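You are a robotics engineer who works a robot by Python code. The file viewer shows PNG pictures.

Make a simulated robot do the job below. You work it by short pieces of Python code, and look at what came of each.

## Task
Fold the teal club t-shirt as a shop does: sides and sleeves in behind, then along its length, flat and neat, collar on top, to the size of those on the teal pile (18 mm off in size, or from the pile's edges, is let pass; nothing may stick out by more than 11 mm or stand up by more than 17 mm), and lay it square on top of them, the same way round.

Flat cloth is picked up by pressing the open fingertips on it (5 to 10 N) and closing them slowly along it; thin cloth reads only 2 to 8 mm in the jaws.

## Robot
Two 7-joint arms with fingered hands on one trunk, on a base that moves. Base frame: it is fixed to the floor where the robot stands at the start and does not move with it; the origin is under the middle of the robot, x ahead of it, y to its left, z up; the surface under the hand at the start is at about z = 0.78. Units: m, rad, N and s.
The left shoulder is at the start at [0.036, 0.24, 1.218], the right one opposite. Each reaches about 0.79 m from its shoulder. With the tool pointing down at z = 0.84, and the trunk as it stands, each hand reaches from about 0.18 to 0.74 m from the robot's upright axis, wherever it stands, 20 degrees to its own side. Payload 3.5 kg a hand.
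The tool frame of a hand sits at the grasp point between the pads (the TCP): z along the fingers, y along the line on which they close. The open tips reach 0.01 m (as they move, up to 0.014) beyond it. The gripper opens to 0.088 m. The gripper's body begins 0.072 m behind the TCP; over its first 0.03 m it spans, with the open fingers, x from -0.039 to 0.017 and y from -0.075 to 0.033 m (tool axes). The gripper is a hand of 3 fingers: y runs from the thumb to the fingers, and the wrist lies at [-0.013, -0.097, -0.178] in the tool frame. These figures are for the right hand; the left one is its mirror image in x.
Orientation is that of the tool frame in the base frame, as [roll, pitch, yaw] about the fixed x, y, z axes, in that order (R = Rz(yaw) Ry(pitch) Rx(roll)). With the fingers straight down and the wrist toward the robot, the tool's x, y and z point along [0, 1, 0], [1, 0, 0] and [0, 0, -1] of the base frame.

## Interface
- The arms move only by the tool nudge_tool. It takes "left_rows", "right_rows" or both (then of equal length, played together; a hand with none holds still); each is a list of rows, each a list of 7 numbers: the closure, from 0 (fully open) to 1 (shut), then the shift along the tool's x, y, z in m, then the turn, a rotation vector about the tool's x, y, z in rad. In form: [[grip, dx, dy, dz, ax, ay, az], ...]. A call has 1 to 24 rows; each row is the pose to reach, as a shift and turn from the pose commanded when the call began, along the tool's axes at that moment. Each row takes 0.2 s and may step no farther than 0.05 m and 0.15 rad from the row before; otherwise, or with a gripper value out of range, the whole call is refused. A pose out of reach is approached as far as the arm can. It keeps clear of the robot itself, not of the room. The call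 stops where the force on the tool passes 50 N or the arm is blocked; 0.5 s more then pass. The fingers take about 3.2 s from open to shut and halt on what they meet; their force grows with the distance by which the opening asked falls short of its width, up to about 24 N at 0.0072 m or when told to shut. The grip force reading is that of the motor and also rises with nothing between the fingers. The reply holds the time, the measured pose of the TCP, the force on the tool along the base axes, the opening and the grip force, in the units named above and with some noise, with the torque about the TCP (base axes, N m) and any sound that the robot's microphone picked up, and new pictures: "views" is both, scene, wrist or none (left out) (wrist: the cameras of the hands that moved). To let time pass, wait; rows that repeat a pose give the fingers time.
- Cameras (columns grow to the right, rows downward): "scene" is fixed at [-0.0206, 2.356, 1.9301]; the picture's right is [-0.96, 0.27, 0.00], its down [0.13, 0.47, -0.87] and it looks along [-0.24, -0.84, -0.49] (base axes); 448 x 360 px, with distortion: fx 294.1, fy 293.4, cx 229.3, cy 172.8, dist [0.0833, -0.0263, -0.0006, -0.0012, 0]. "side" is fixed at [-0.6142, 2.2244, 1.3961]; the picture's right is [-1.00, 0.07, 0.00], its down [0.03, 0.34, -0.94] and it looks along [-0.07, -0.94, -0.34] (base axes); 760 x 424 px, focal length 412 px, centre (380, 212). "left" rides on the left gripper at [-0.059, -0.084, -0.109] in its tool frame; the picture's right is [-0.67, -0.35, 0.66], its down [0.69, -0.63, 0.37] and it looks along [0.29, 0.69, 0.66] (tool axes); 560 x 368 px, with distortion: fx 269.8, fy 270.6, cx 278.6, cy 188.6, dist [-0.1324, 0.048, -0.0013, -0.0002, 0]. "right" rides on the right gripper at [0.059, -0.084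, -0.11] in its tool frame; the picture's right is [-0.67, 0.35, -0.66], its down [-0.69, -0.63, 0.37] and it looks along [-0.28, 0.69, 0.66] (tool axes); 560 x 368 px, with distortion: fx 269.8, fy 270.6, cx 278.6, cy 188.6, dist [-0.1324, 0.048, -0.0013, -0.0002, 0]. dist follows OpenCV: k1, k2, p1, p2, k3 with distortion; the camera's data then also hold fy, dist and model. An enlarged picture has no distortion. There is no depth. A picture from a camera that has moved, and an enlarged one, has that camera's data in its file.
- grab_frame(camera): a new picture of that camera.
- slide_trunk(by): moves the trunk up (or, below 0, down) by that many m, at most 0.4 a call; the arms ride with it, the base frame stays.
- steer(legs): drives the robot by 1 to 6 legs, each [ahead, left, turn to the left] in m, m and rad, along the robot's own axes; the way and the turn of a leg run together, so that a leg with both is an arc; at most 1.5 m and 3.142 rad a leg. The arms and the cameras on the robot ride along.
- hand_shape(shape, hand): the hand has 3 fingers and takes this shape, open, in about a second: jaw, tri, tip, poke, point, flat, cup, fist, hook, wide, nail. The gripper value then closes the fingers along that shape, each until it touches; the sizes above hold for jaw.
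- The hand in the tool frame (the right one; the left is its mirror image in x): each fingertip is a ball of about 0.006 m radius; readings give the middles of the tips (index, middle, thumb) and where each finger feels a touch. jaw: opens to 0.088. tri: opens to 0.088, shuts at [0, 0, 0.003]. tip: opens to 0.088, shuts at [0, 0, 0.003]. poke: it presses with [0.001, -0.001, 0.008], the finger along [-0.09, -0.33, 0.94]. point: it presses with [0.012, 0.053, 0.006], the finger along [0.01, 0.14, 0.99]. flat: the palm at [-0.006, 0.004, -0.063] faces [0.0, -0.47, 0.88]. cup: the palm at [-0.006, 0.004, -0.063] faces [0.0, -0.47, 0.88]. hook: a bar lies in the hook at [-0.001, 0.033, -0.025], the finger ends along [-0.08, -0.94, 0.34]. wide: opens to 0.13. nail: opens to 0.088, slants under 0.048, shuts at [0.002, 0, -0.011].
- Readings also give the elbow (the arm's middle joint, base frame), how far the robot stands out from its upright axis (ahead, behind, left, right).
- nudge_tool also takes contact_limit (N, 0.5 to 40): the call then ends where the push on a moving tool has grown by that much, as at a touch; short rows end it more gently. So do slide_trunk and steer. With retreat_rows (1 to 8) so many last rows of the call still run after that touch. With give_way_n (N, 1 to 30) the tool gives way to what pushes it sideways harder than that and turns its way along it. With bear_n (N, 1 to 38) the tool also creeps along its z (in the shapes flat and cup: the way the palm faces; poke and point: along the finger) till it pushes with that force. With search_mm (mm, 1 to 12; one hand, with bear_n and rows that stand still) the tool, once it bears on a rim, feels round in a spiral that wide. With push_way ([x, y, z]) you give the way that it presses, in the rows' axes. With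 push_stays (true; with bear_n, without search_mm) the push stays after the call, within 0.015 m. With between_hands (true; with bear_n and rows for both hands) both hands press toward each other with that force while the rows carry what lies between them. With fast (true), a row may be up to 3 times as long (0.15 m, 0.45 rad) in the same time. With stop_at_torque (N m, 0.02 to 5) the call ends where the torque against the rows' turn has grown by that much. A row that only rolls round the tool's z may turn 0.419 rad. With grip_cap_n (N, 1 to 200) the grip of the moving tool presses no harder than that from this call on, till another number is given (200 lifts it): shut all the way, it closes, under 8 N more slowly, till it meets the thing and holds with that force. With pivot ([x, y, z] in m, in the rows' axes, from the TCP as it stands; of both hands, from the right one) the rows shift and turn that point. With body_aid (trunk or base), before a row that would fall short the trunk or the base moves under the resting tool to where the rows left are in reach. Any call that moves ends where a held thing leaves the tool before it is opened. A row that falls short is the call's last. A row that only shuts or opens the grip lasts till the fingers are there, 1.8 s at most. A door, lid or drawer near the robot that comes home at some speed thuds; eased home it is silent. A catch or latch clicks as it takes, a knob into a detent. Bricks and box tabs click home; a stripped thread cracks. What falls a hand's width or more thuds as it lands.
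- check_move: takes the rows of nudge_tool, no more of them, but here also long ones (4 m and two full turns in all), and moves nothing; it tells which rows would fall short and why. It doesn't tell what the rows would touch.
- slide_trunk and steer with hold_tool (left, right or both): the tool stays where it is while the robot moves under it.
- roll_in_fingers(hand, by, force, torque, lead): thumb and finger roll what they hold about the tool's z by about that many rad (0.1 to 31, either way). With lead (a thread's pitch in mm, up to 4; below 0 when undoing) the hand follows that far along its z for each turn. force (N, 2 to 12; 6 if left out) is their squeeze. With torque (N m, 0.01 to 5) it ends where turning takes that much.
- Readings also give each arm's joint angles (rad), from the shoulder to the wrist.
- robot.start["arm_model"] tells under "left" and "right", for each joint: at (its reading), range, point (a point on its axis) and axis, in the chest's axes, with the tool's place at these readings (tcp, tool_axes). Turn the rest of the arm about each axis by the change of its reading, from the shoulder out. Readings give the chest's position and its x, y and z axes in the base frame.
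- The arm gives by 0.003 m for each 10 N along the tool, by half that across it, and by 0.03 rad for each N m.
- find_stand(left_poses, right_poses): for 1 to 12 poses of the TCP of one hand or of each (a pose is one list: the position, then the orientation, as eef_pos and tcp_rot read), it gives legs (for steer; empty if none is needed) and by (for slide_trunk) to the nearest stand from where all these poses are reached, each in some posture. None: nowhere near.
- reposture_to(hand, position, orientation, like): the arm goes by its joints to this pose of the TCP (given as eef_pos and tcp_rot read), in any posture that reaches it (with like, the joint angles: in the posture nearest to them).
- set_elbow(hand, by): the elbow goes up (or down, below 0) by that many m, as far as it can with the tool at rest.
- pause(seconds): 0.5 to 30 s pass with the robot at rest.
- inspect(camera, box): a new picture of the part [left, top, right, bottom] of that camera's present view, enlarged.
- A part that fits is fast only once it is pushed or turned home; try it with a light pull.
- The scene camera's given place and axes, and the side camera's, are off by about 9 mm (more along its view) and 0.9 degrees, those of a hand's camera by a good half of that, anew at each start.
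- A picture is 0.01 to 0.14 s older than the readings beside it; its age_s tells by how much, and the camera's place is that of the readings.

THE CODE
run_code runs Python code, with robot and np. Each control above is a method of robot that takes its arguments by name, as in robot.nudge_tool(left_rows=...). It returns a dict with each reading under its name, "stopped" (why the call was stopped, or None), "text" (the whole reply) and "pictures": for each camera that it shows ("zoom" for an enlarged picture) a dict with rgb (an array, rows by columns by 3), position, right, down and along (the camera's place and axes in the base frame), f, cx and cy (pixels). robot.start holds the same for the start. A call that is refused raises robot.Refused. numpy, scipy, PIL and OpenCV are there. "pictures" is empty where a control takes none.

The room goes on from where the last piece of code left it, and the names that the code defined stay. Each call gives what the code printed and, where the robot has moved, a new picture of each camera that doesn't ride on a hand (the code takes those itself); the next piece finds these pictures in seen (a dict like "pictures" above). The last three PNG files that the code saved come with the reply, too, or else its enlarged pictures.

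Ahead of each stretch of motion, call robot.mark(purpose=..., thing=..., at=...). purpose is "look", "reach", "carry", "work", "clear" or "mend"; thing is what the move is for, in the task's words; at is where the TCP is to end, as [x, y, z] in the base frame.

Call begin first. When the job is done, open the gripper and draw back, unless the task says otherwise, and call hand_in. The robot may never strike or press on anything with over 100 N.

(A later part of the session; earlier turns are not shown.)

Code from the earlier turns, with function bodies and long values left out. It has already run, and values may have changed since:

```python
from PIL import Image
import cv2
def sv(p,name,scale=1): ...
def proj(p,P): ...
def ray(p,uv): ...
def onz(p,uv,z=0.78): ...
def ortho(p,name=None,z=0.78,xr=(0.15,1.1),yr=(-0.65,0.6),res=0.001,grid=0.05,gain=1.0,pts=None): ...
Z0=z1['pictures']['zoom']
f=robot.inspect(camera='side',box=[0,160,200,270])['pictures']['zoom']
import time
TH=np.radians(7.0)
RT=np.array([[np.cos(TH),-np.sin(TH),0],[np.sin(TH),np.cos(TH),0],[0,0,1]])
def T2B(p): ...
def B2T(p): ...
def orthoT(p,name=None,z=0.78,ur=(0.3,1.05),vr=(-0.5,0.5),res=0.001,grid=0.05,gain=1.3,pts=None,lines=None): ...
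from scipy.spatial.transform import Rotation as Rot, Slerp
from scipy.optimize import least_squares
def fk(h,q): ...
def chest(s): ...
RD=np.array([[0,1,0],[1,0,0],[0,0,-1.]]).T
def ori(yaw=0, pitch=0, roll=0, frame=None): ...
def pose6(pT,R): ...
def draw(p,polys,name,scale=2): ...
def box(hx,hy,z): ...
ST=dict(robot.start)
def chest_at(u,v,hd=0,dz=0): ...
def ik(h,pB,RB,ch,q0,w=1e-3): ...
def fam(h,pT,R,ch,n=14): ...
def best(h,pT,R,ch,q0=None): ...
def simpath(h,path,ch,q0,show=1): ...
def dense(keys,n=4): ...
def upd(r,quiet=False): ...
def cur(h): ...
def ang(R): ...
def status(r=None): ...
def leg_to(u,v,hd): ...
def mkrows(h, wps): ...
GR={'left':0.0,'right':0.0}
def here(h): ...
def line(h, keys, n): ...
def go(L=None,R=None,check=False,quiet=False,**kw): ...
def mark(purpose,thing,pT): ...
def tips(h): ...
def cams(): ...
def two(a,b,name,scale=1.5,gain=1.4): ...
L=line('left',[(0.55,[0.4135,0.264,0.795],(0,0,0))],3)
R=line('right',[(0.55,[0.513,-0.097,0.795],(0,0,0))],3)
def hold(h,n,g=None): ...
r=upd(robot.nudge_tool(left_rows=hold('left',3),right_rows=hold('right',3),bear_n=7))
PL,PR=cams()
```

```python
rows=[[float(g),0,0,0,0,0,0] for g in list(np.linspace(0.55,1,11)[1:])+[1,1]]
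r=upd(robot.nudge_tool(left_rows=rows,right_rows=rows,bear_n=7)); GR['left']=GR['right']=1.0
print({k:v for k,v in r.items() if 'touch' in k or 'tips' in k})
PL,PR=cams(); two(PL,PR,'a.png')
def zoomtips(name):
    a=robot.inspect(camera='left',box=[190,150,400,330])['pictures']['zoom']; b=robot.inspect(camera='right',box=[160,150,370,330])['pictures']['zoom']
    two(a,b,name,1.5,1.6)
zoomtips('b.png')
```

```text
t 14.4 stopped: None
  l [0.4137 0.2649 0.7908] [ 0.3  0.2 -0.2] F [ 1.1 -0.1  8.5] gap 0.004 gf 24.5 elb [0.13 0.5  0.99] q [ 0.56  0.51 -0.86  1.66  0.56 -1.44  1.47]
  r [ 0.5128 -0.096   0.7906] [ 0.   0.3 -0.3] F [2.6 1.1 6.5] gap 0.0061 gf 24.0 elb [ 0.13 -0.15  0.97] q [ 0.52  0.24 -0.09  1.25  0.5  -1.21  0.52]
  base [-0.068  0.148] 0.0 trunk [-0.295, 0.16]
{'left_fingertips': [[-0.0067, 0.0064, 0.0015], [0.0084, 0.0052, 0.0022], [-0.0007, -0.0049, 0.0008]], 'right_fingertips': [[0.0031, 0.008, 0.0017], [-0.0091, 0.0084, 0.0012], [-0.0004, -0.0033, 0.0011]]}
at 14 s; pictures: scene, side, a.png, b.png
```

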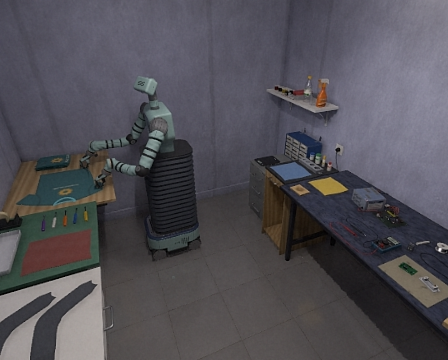

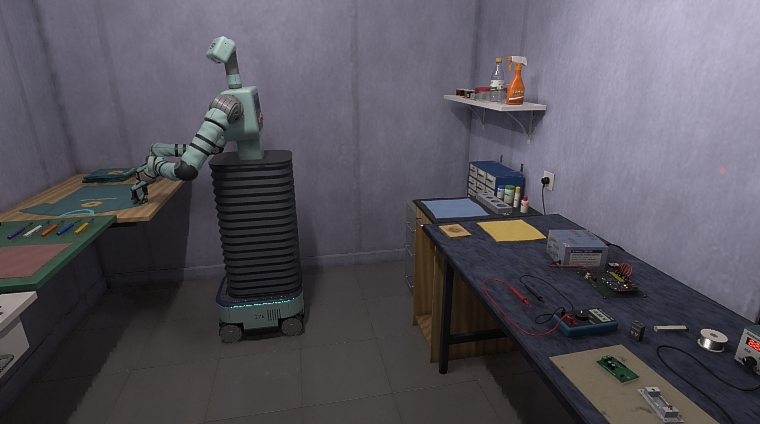

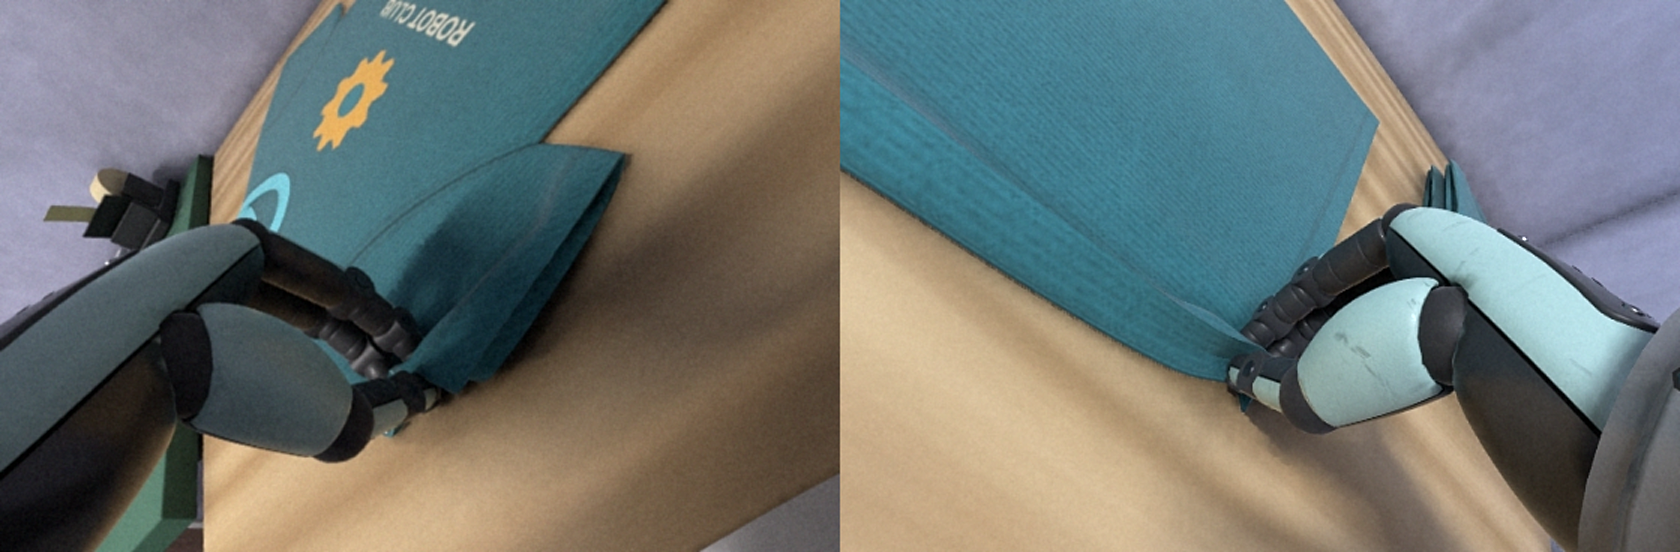

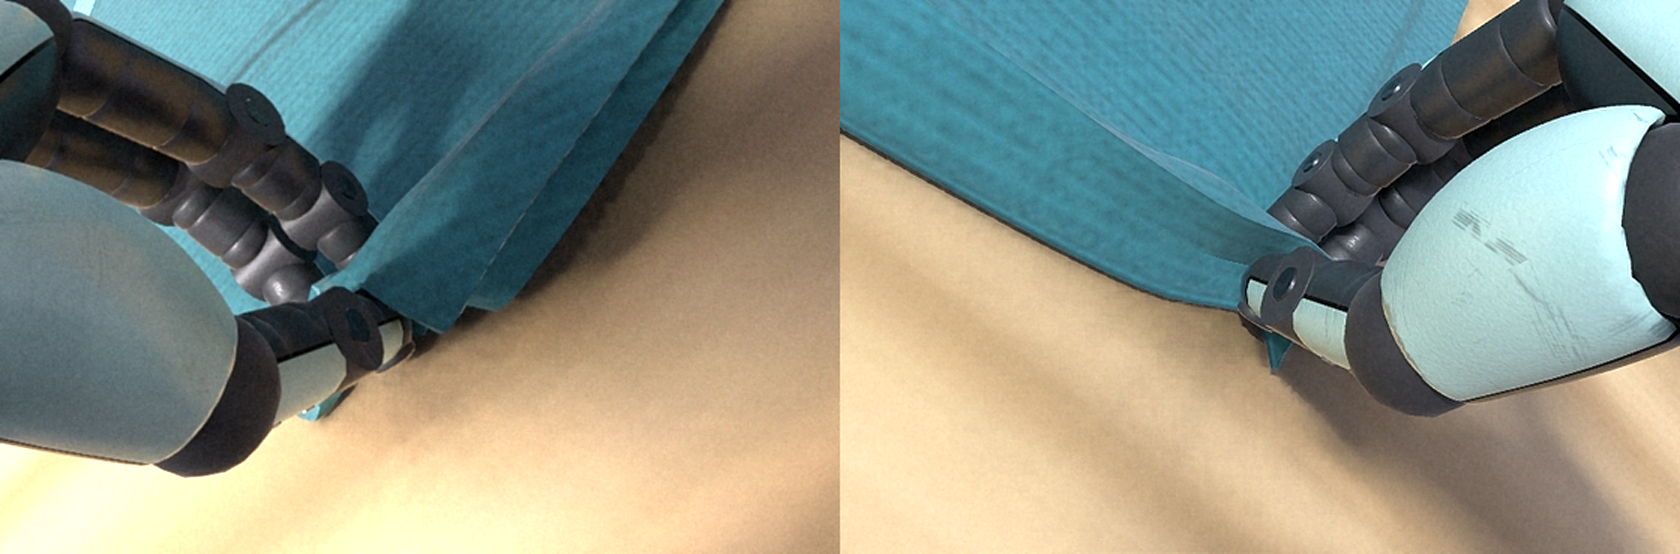

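```python
def pair(mids,n,sep=0.099,dv=0.360):
    # mids: (u,v,z of the right hand, elevation angle of the line right->left seen along v, pitchL, pitchR)
    from scipy.interpolate import PchipInterpolator
    X=np.array(mids,float); 
    Lp=np.c_[X[:,0]+sep*np.cos(np.radians(X[:,3])),X[:,2]+sep*np.sin(np.radians(X[:,3]))]
    d=np.maximum(np.linalg.norm(np.diff(X[:,[0,2]],axis=0),axis=1),np.linalg.norm(np.diff(Lp,axis=0),axis=1))+1e-6
    s=np.r_[0,np.cumsum(d)]; t=np.linspace(0,1,n+1)[1:]; t=0.5*t+0.5*(3*t**2-2*t**3)
    Y=PchipInterpolator(s,X)(t*s[-1]); L=[];R=[]
    for u,v,z,e,pl,pr in Y:
        R.append((1.0,np.array([u,v,z]),(0,pr,0)))
        L.append((1.0,np.array([u+sep*np.cos(np.radians(e)),v+dv,z+sep*np.sin(np.radians(e))]),(0,pl,0)))
    return L,R
mark('work','teal club t-shirt (turn it face down)',[0.39,0.27,1.33])
L,R=pair([(0.513,-0.096,0.791,180,0,0),(0.513,-0.096,0.82,135,2,1),(0.505,-0.095,0.89,98,8,5),(0.49,-0.094,1.0,90,16,12)],14)
go(L,R,check=True)
r=go(L,R)
def views(name='v.png',sb=[0,70,150,235],db=[0,60,230,250]):
    a=robot.inspect(camera='scene',box=sb)['pictures']['zoom']; b=robot.inspect(camera='side',box=db)['pictures']['zoom']
    A=cv2.resize(a['rgb'],None,fx=720/a['rgb'].shape[0],fy=720/a['rgb'].shape[0],interpolation=cv2.INTER_CUBIC)
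    B=cv2.resize(b['rgb'],None,fx=720/b['rgb'].shape[0],fy=720/b['rgb'].shape[0],interpolation=cv2.INTER_CUBIC)
    Image.fromarray(np.clip(np.concatenate([A[:720],B[:720]],1)*1.4,0,255).astype(np.uint8)).save(name); return a,b
PL,PR=cams(); two(PL,PR,'a.png'); _=views()
```

```text
every row is in reach
left fingertips at the last pose, as now bent (base frame): [[0.462, 0.315, 1.094], [0.459, 0.331, 1.094], [0.45, 0.32, 1.092]]
right fingertips at the last pose, as now bent (base frame): [[0.506, -0.031, 0.996], [0.508, -0.042, 0.996], [0.495, -0.035, 0.994]]
t 17.7 stopped: None
  l [0.4911 0.2635 1.0943] [-0.2 15.7  0.3] F [ 0.3 -0.8 -0.6] gap 0.0 gf 24.3 elb [0.23 0.49 1.08] q [ 0.96  0.55 -0.52  1.92  1.02 -2.05  1.53]
  r [ 0.4908 -0.0949  0.9964] [-0.1 11.6  0.3] F [1.9 0.2 0.7] gap 0.0046 gf 23.7 elb [ 0.14 -0.14  0.97] q [ 0.55  0.21  0.08  1.89  0.71 -1.83  0.7 ]
  base [-0.068  0.148] 0.0 trunk [-0.295, 0.16]
at 19 s; pictures: scene, side, a.png
```

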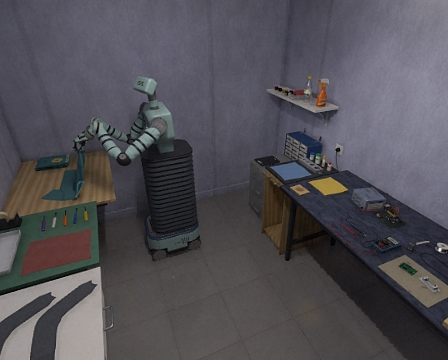

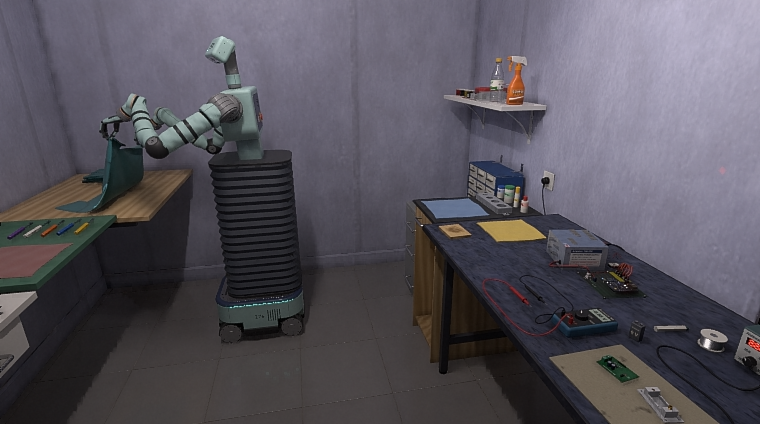

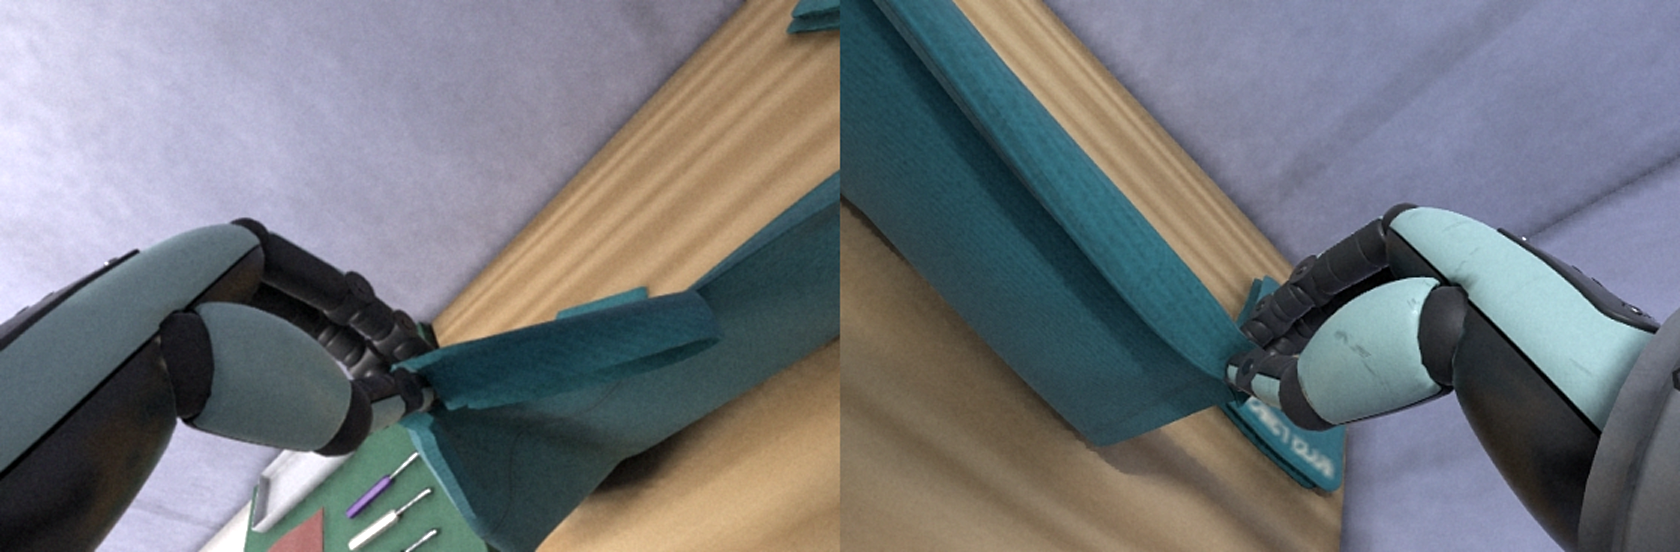

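```python
import os; print(os.listdir('.'))
_=views('b.png'); zoomtips('c.png'); print(ST['left_fingertips'],ST['right_fingertips'])
```

```text
['now.json', 'or.png', '.link', 'r.png', 'oz.png', 'ol.png', '.new', 'a.png', '.mark', 'c.png', '.shown', 'z1.png', 'v.png', 'l.png', 'printed.txt', 'pics', 'b.png']
[[-0.0062, 0.0068, 0.0036], [0.0103, 0.0024, 0.002], [-0.0013, -0.005, 0.0028]] [[0.0038, 0.0075, 0.0034], [-0.0083, 0.0084, 0.0019], [0.0006, -0.0042, 0.0006]]
at 22 s; pictures: c.png
```

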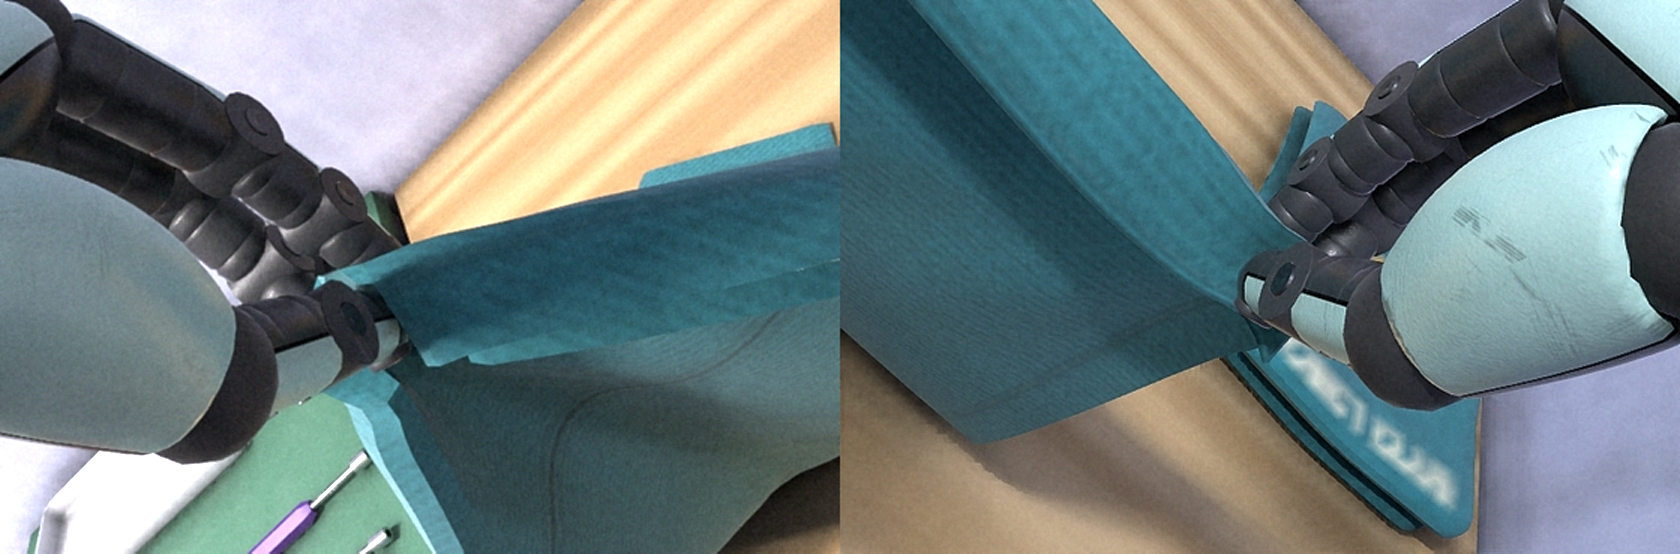

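View /workdir/runs/start0/b.png

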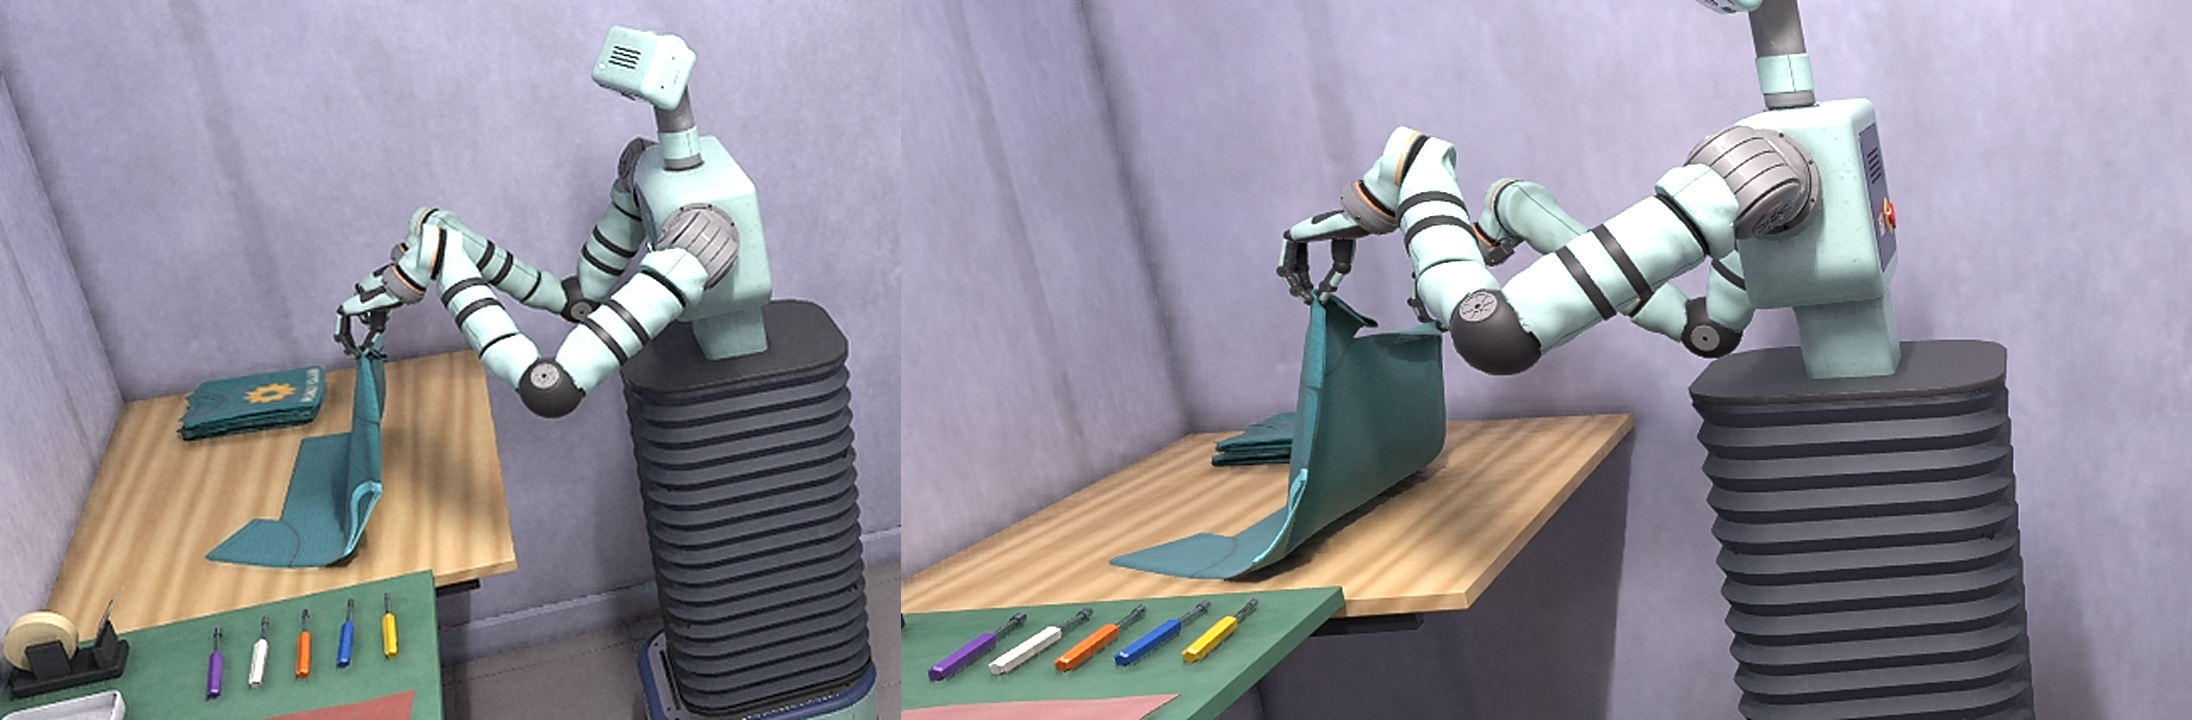

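```python
def views(name='v.png',sb=[0,70,150,235],db=[0,60,200,250],H=600):
    a=robot.inspect(camera='scene',box=sb)['pictures']['zoom']; b=robot.inspect(camera='side',box=db)['pictures']['zoom']
    A=cv2.resize(a['rgb'],None,fx=H/a['rgb'].shape[0],fy=H/a['rgb'].shape[0],interpolation=cv2.INTER_CUBIC)
    B=cv2.resize(b['rgb'],None,fx=H/b['rgb'].shape[0],fy=H/b['rgb'].shape[0],interpolation=cv2.INTER_CUBIC)
    Image.fromarray(np.clip(np.concatenate([A[:H],B[:H]],1)*1.4,0,255).astype(np.uint8)).save(name); return a,b
L,R=pair([(0.491,-0.095,0.997,90,16,12),(0.475,-0.093,1.13,90,25,21),(0.44,-0.091,1.215,90,33,28),(0.385,-0.09,1.238,90,35,30)],14)
c_=go(L,R,check=True)
if 'every row is in reach' in c_['text']:
    r=go(L,R)
PL,PR=cams(); two(PL,PR,'a.png'); VA,VB=views('b.png')
```

```text
every row is in reach
left fingertips at the last pose, as now bent (base frame): [[0.357, 0.309, 1.338], [0.35, 0.325, 1.337], [0.345, 0.313, 1.332]]
right fingertips at the last pose, as now bent (base frame): [[0.4, -0.037, 1.239], [0.401, -0.049, 1.24], [0.389, -0.042, 1.235]]
t 28.1 stopped: None
  l [0.3828 0.2684 1.3374] [-0.  34.9  0.2] F [ 1.2 -0.4 -0.6] gap 0.0 gf 23.6 elb [0.24 0.53 1.3 ] q [ 1.59  0.94 -0.59  2.25  1.77 -2.5   2.2 ]
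  r [ 0.3847 -0.0907  1.2375] [ 0.1 30.  -0.1] F [3.9 0.9 1.2] gap 0.0046 gf 23.9 elb [ 0.21 -0.21  1.08] q [ 0.9   0.53  0.12  2.42  1.68 -2.84  1.72]
  base [-0.068  0.148] 0.0 trunk [-0.295, 0.16]
at 29 s; pictures: scene, side, a.png, b.png
```

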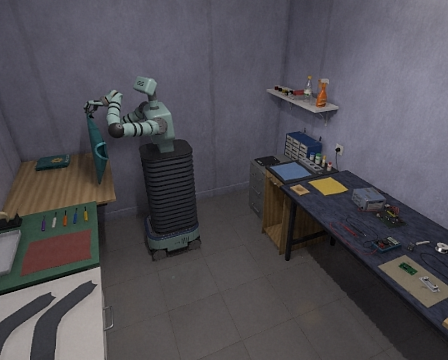

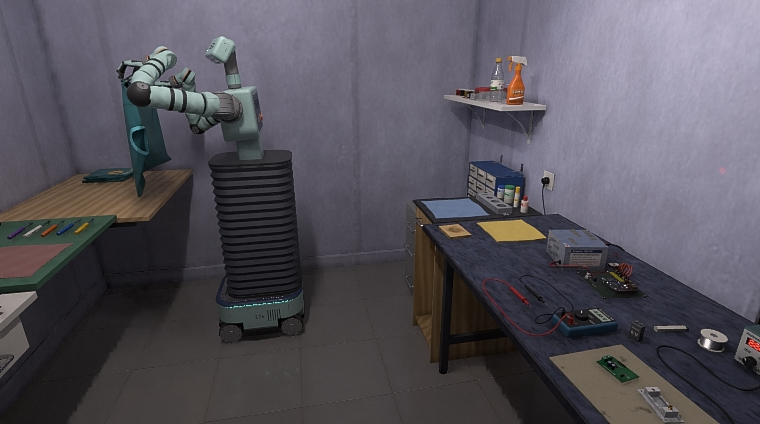

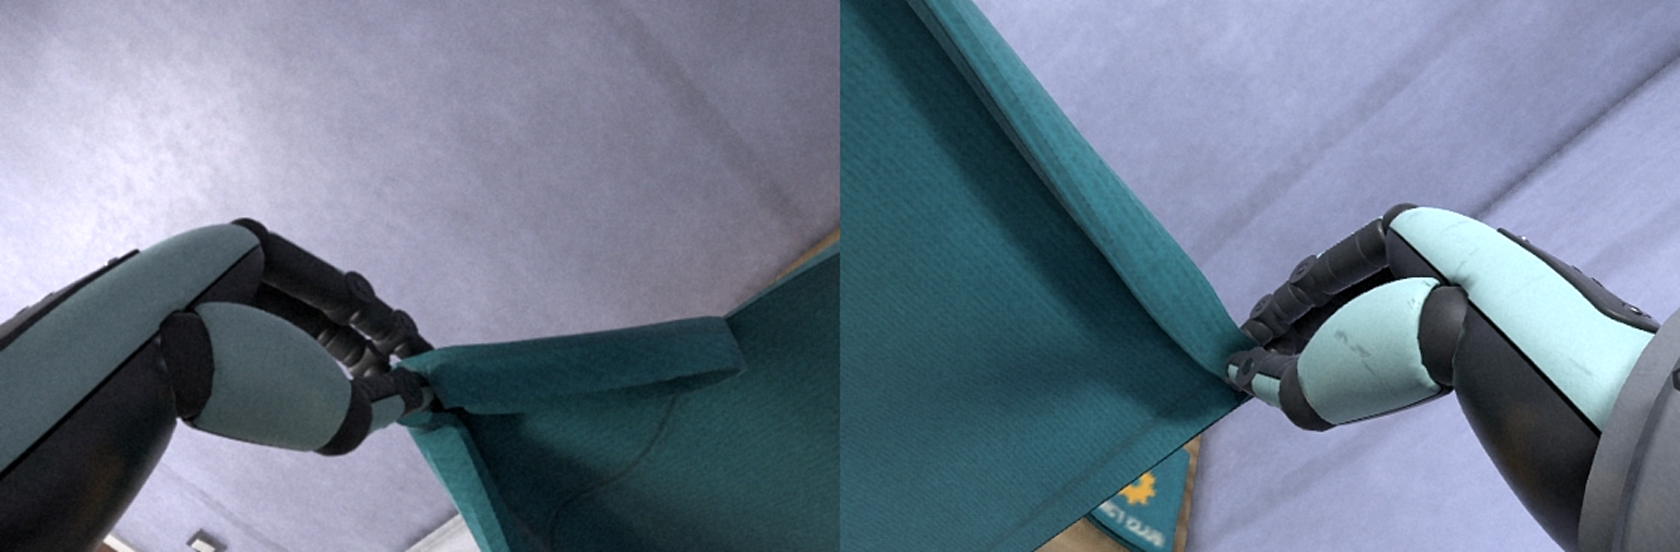

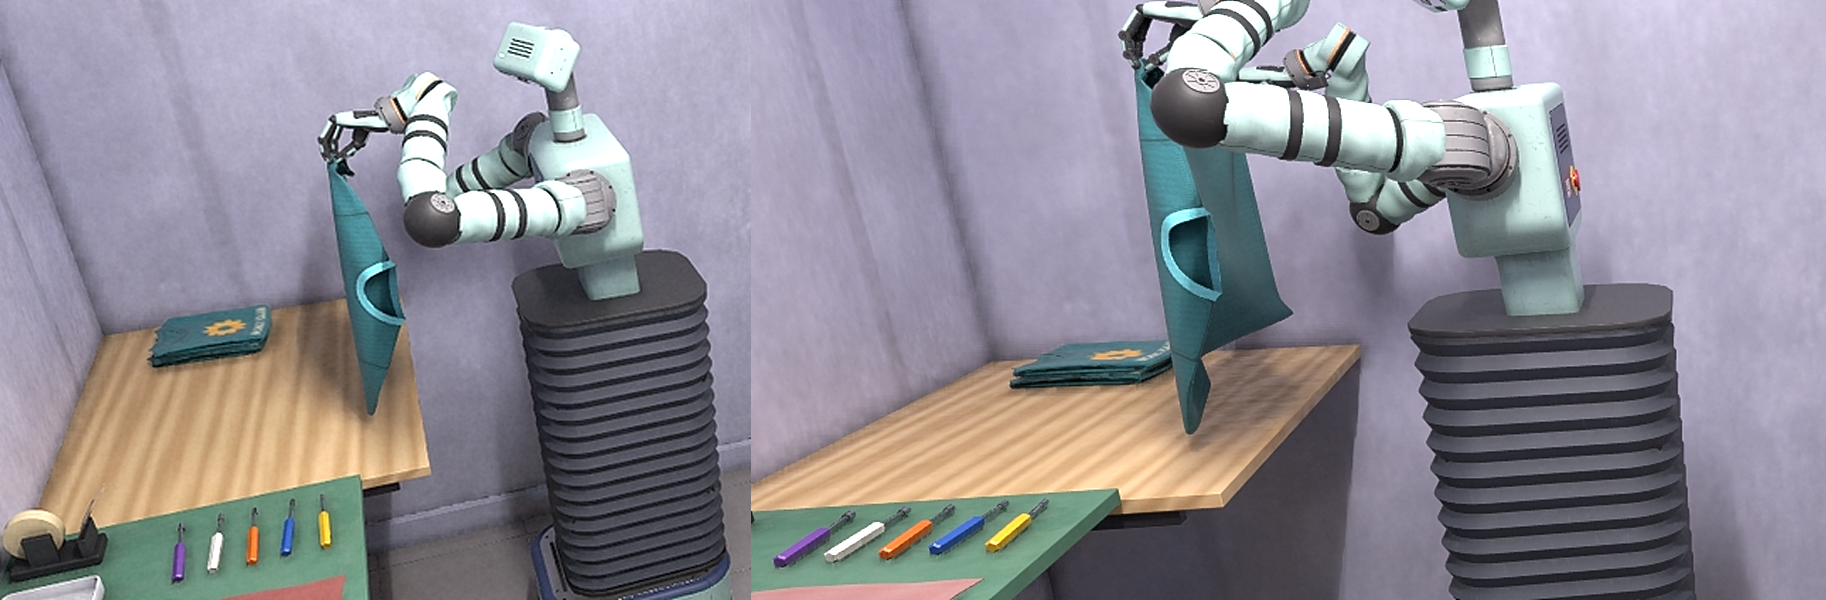

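```python
W=T2B(np.array([[0.849,-0.118,0.783],[0.482,-0.118,0.783],[0.379,0.267,0.783],[0.445,0.165,0.783],[0.951,0.268,0.783],[0.893,0.170,0.783],[0.665,0.231,0.783]]))
uvS=np.array([(136,145),(313,115),(371,184),(337,168),(52,246),(97,213),(219,204)],float)
uvD=(np.array([(483,166),(922,144),(910,267),(866,231),(84,319),(243,266),(531,275)],float)+0.5)/1.6-0.5
def corr(p,x):
    q=dict(p); Rr=Rot.from_rotvec(x[:3]).as_matrix()
    for k in('right','down','along'): q[k]=Rr@p[k]
    q['position']=p['position']+x[3:6]; return q
CAL={}
for nm,p,uv in(('scene',Z0,uvS),('side',f,uvD)):
    s=least_squares(lambda x:np.r_[((proj(corr(p,x),W)-uv)/1.5).ravel(),x[:3]/0.016,x[3:]/0.009],np.zeros(6))
    CAL[nm]=s.x; print(nm,s.x.round(4),(proj(corr(p,s.x),W)-uv).round(1).tolist())
def tri(obs):
    A=np.zeros((3,3)); b=np.zeros(3)
    for p,uv in obs:
        d=ray(p,uv); M=np.eye(3)-np.outer(d,d); A+=M; b+=M@p['position']
    return B2T(np.linalg.solve(A,b))
def vtri(a,b,VA,VB,H=600):
    sa=H/VA['rgb'].shape[0]; sb=H/VB['rgb'].shape[0]; off=round(VA['rgb'].shape[1]*sa)
    return tri([(corr(VA,CAL['scene']),((a[0]+.5)/sa-.5,(a[1]+.5)/sa-.5)),(corr(VB,CAL['side']),((b[0]-off+.5)/sb-.5,(b[1]+.5)/sb-.5))])
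print('left tips',vtri((333,160),(1141,66),VA,VB).round(3),tips('left').mean(0).round(3))
print('bottom',vtri((371,415),(1191,434),VA,VB).round(3))
print('collar',vtri((398,262),(1207,209),VA,VB).round(3),vtri((405,323),(1218,299),VA,VB).round(3))
```

```text
scene [-0.0048 -0.0034  0.0004  0.0012  0.0139  0.0049] [[1.0, -0.8], [2.6, -1.4], [0.8, -0.0], [-0.8, -0.7], [-1.0, 0.8], [-2.8, 1.0], [0.8, 0.8]]
side [-0.0007 -0.0055  0.004  -0.0098  0.0221  0.0081] [[0.1, -0.2], [3.2, -1.2], [1.4, -0.9], [-0.4, 0.6], [-2.5, -1.4], [0.2, 2.7], [-1.0, 0.3]]
left tips [0.383 0.273 1.338] [0.386 0.269 1.336]
bottom [0.425 0.259 0.81 ]
collar [0.313 0.338 1.153] [0.324 0.332 1.027]
at 29 s; pictures: none, as the robot has not moved
```

```python
VA,VB=views('b.png')
cA=corr(VA,CAL['scene']); cB=corr(VB,CAL['side'])
sa=600/VA['rgb'].shape[0]; sb=600/VB['rgb'].shape[0]; off=round(VA['rgb'].shape[1]*sa)
for uv in[(430,465),(405,315)]: print(B2T(onz(cA,((uv[0]+.5)/sa-.5,(uv[1]+.5)/sa-.5),0.78)).round(3))
for uv in[(1222,492),(1360,346)]: print(B2T(onz(cB,((uv[0]-off+.5)/sb-.5,(uv[1]+.5)/sb-.5),0.78)).round(3))
```

```text
[0.332 0.45  0.78 ]
[ 0.335 -0.269  0.78 ]
[0.328 0.449 0.78 ]
[ 0.332 -0.404  0.78 ]
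at 31 s; pictures: b.png
```

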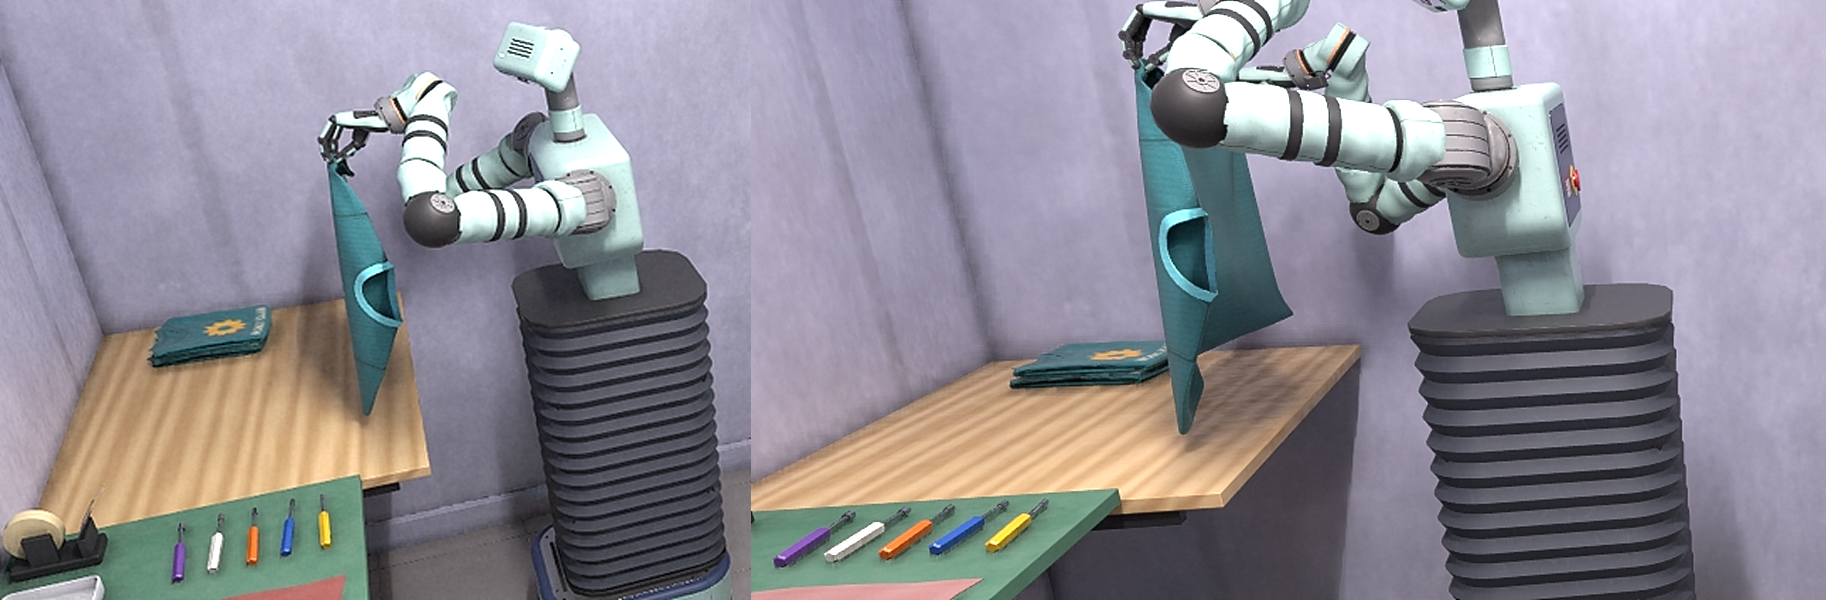

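```python
mark('work','teal club t-shirt (lay it face down)',[0.55,0.27,1.13])
r=upd(robot.steer(legs=[[-0.125,0,0]]))
VA,VB=views('b.png')
```

```text
t 33.2 stopped: None
  l [0.2561 0.269  1.3376] [-0.  34.9  0.2] F [ 0.5 -0.9  0.2] gap 0.0 gf 23.8 elb [0.11 0.53 1.3 ] q [ 1.59  0.94 -0.59  2.24  1.77 -2.5   2.2 ]
  r [ 0.258  -0.0899  1.2377] [ 0.1 30.  -0.1] F [2.6 0.3 0.8] gap 0.0046 gf 24.0 elb [ 0.09 -0.2   1.08] q [ 0.9   0.52  0.12  2.42  1.68 -2.84  1.71]
  base [-0.197  0.148] -0.2 trunk [-0.295, 0.16]
at 33 s; pictures: scene, side, b.png
```

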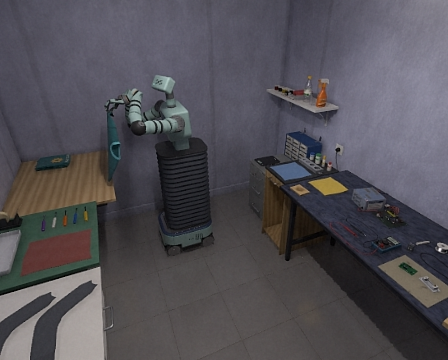

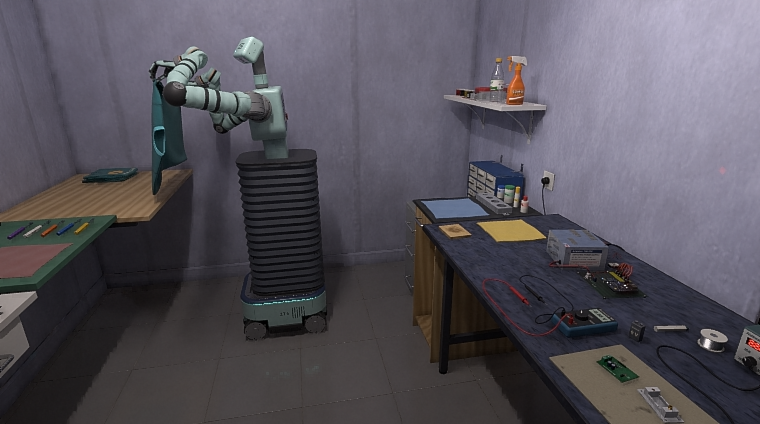

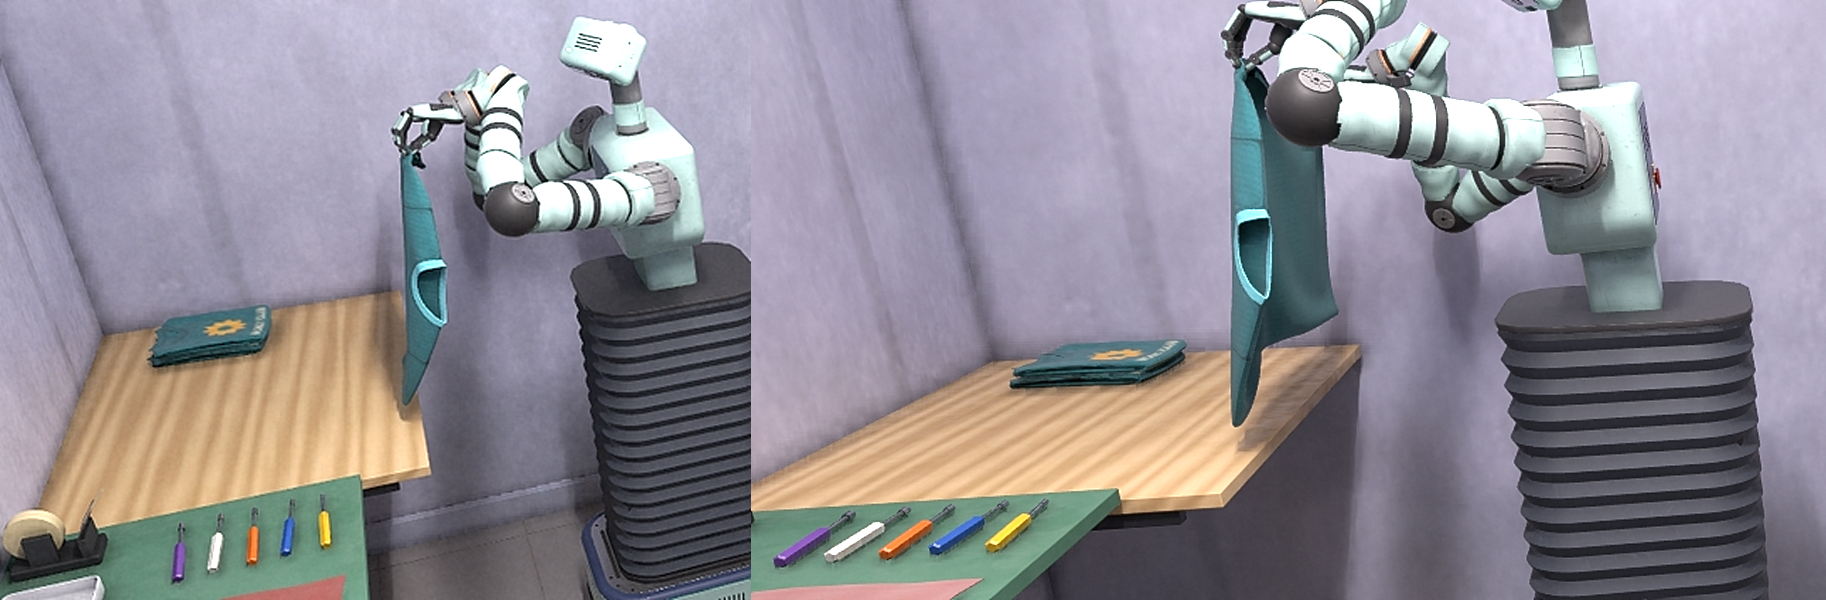

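```python
def tipfind():
    z=robot.inspect(camera='side',box=[130,150,200,215])['pictures']['zoom']
    return z
ims=[]
for i in range(4):
    z=tipfind(); ims.append(z['rgb'][:,150:610]); time.sleep(0.25)
Image.fromarray(np.clip(np.concatenate(ims,1)*1.5,0,255).astype(np.uint8)).save('a.png')
VA,VB=views('b.png')
```

```text
at 37 s; pictures: a.png, b.png
```

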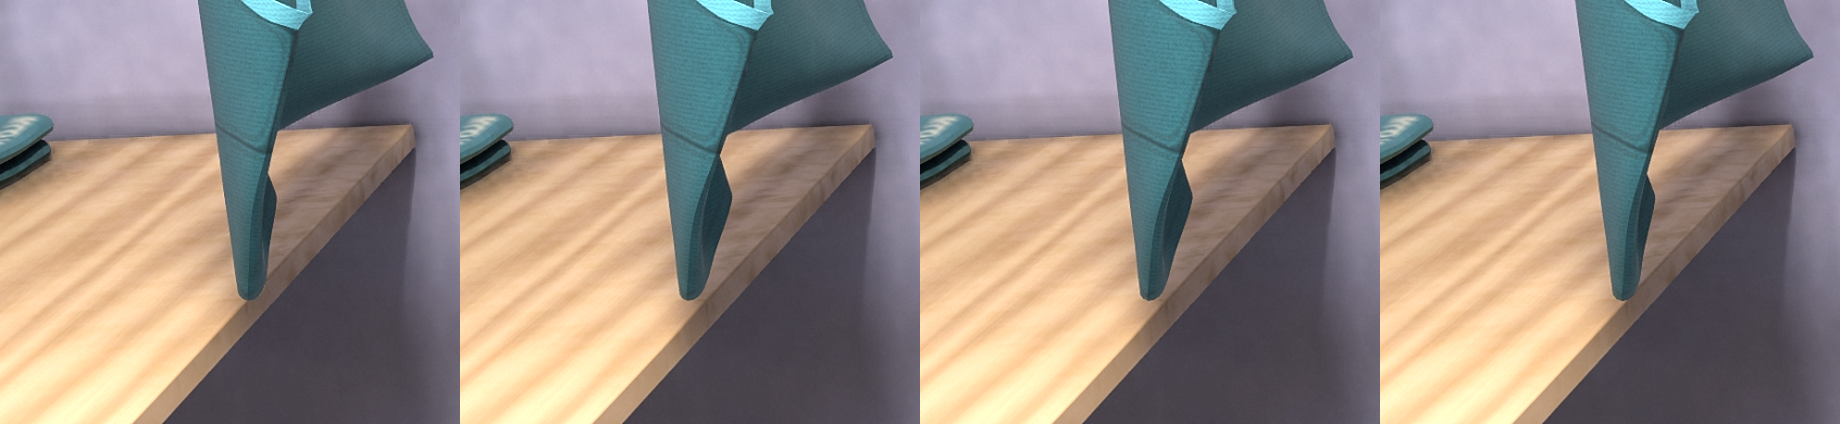

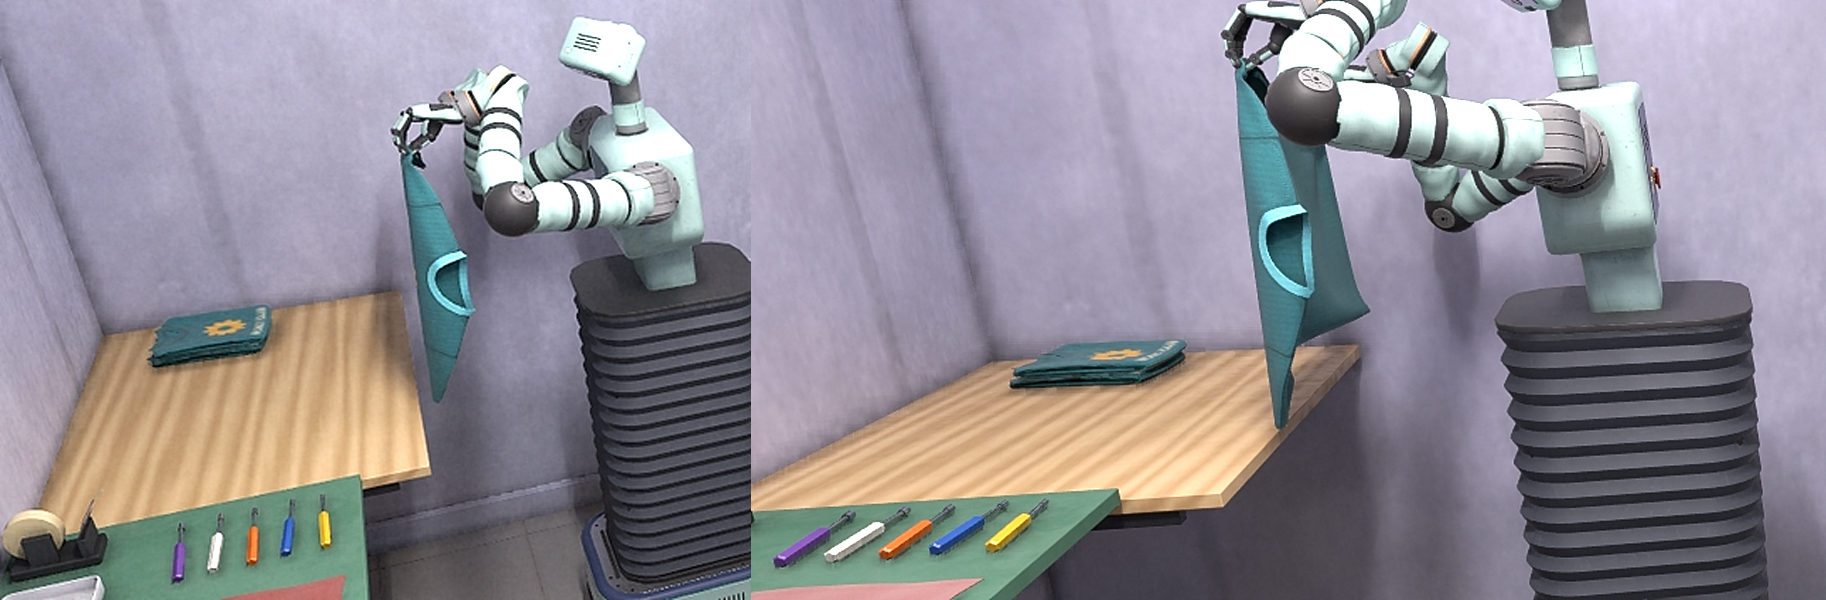

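```python
L,R=pair([(0.258,-0.090,1.2377,90,35,30),(0.264,-0.090,1.19,90,32,26),(0.30,-0.090,1.165,90,31,25),(0.40,-0.090,1.15,90,31,26),(0.47,-0.090,1.125,88,32,28),(0.505,-0.09,1.075,88,32,30)],18)
c_=go(L,R,check=True)
if 'every row is in reach' in c_['text']:
    r=go(L,R)
PL,PR=cams(); two(PL,PR,'a.png'); VA,VB=views('b.png')
```

```text
every row is in reach
left fingertips at the last pose, as now bent (base frame): [[0.482, 0.326, 1.173], [0.476, 0.341, 1.173], [0.471, 0.33, 1.169]]
right fingertips at the last pose, as now bent (base frame): [[0.52, -0.023, 1.076], [0.521, -0.035, 1.076], [0.509, -0.027, 1.072]]
t 41.5 stopped: None
  l [0.5104 0.2701 1.1733] [ 0.1 31.9 -0.3] F [-2.5 -0.7 -0.1] gap 0.0 gf 24.2 elb [0.14 0.48 1.18] q [ 1.29  0.62 -0.72  1.4   0.72 -1.35  1.3 ]
  r [ 0.5053 -0.0899  1.075 ] [ 0.1 29.8  0. ] F [2.9 1.  1.3] gap 0.0046 gf 23.7 elb [ 0.08 -0.19  1.06] q [ 0.87  0.5  -0.22  1.44  0.56 -1.18  0.76]
  base [-0.197  0.148] -0.2 trunk [-0.295, 0.16]
at 42 s; pictures: scene, side, a.png, b.png
```

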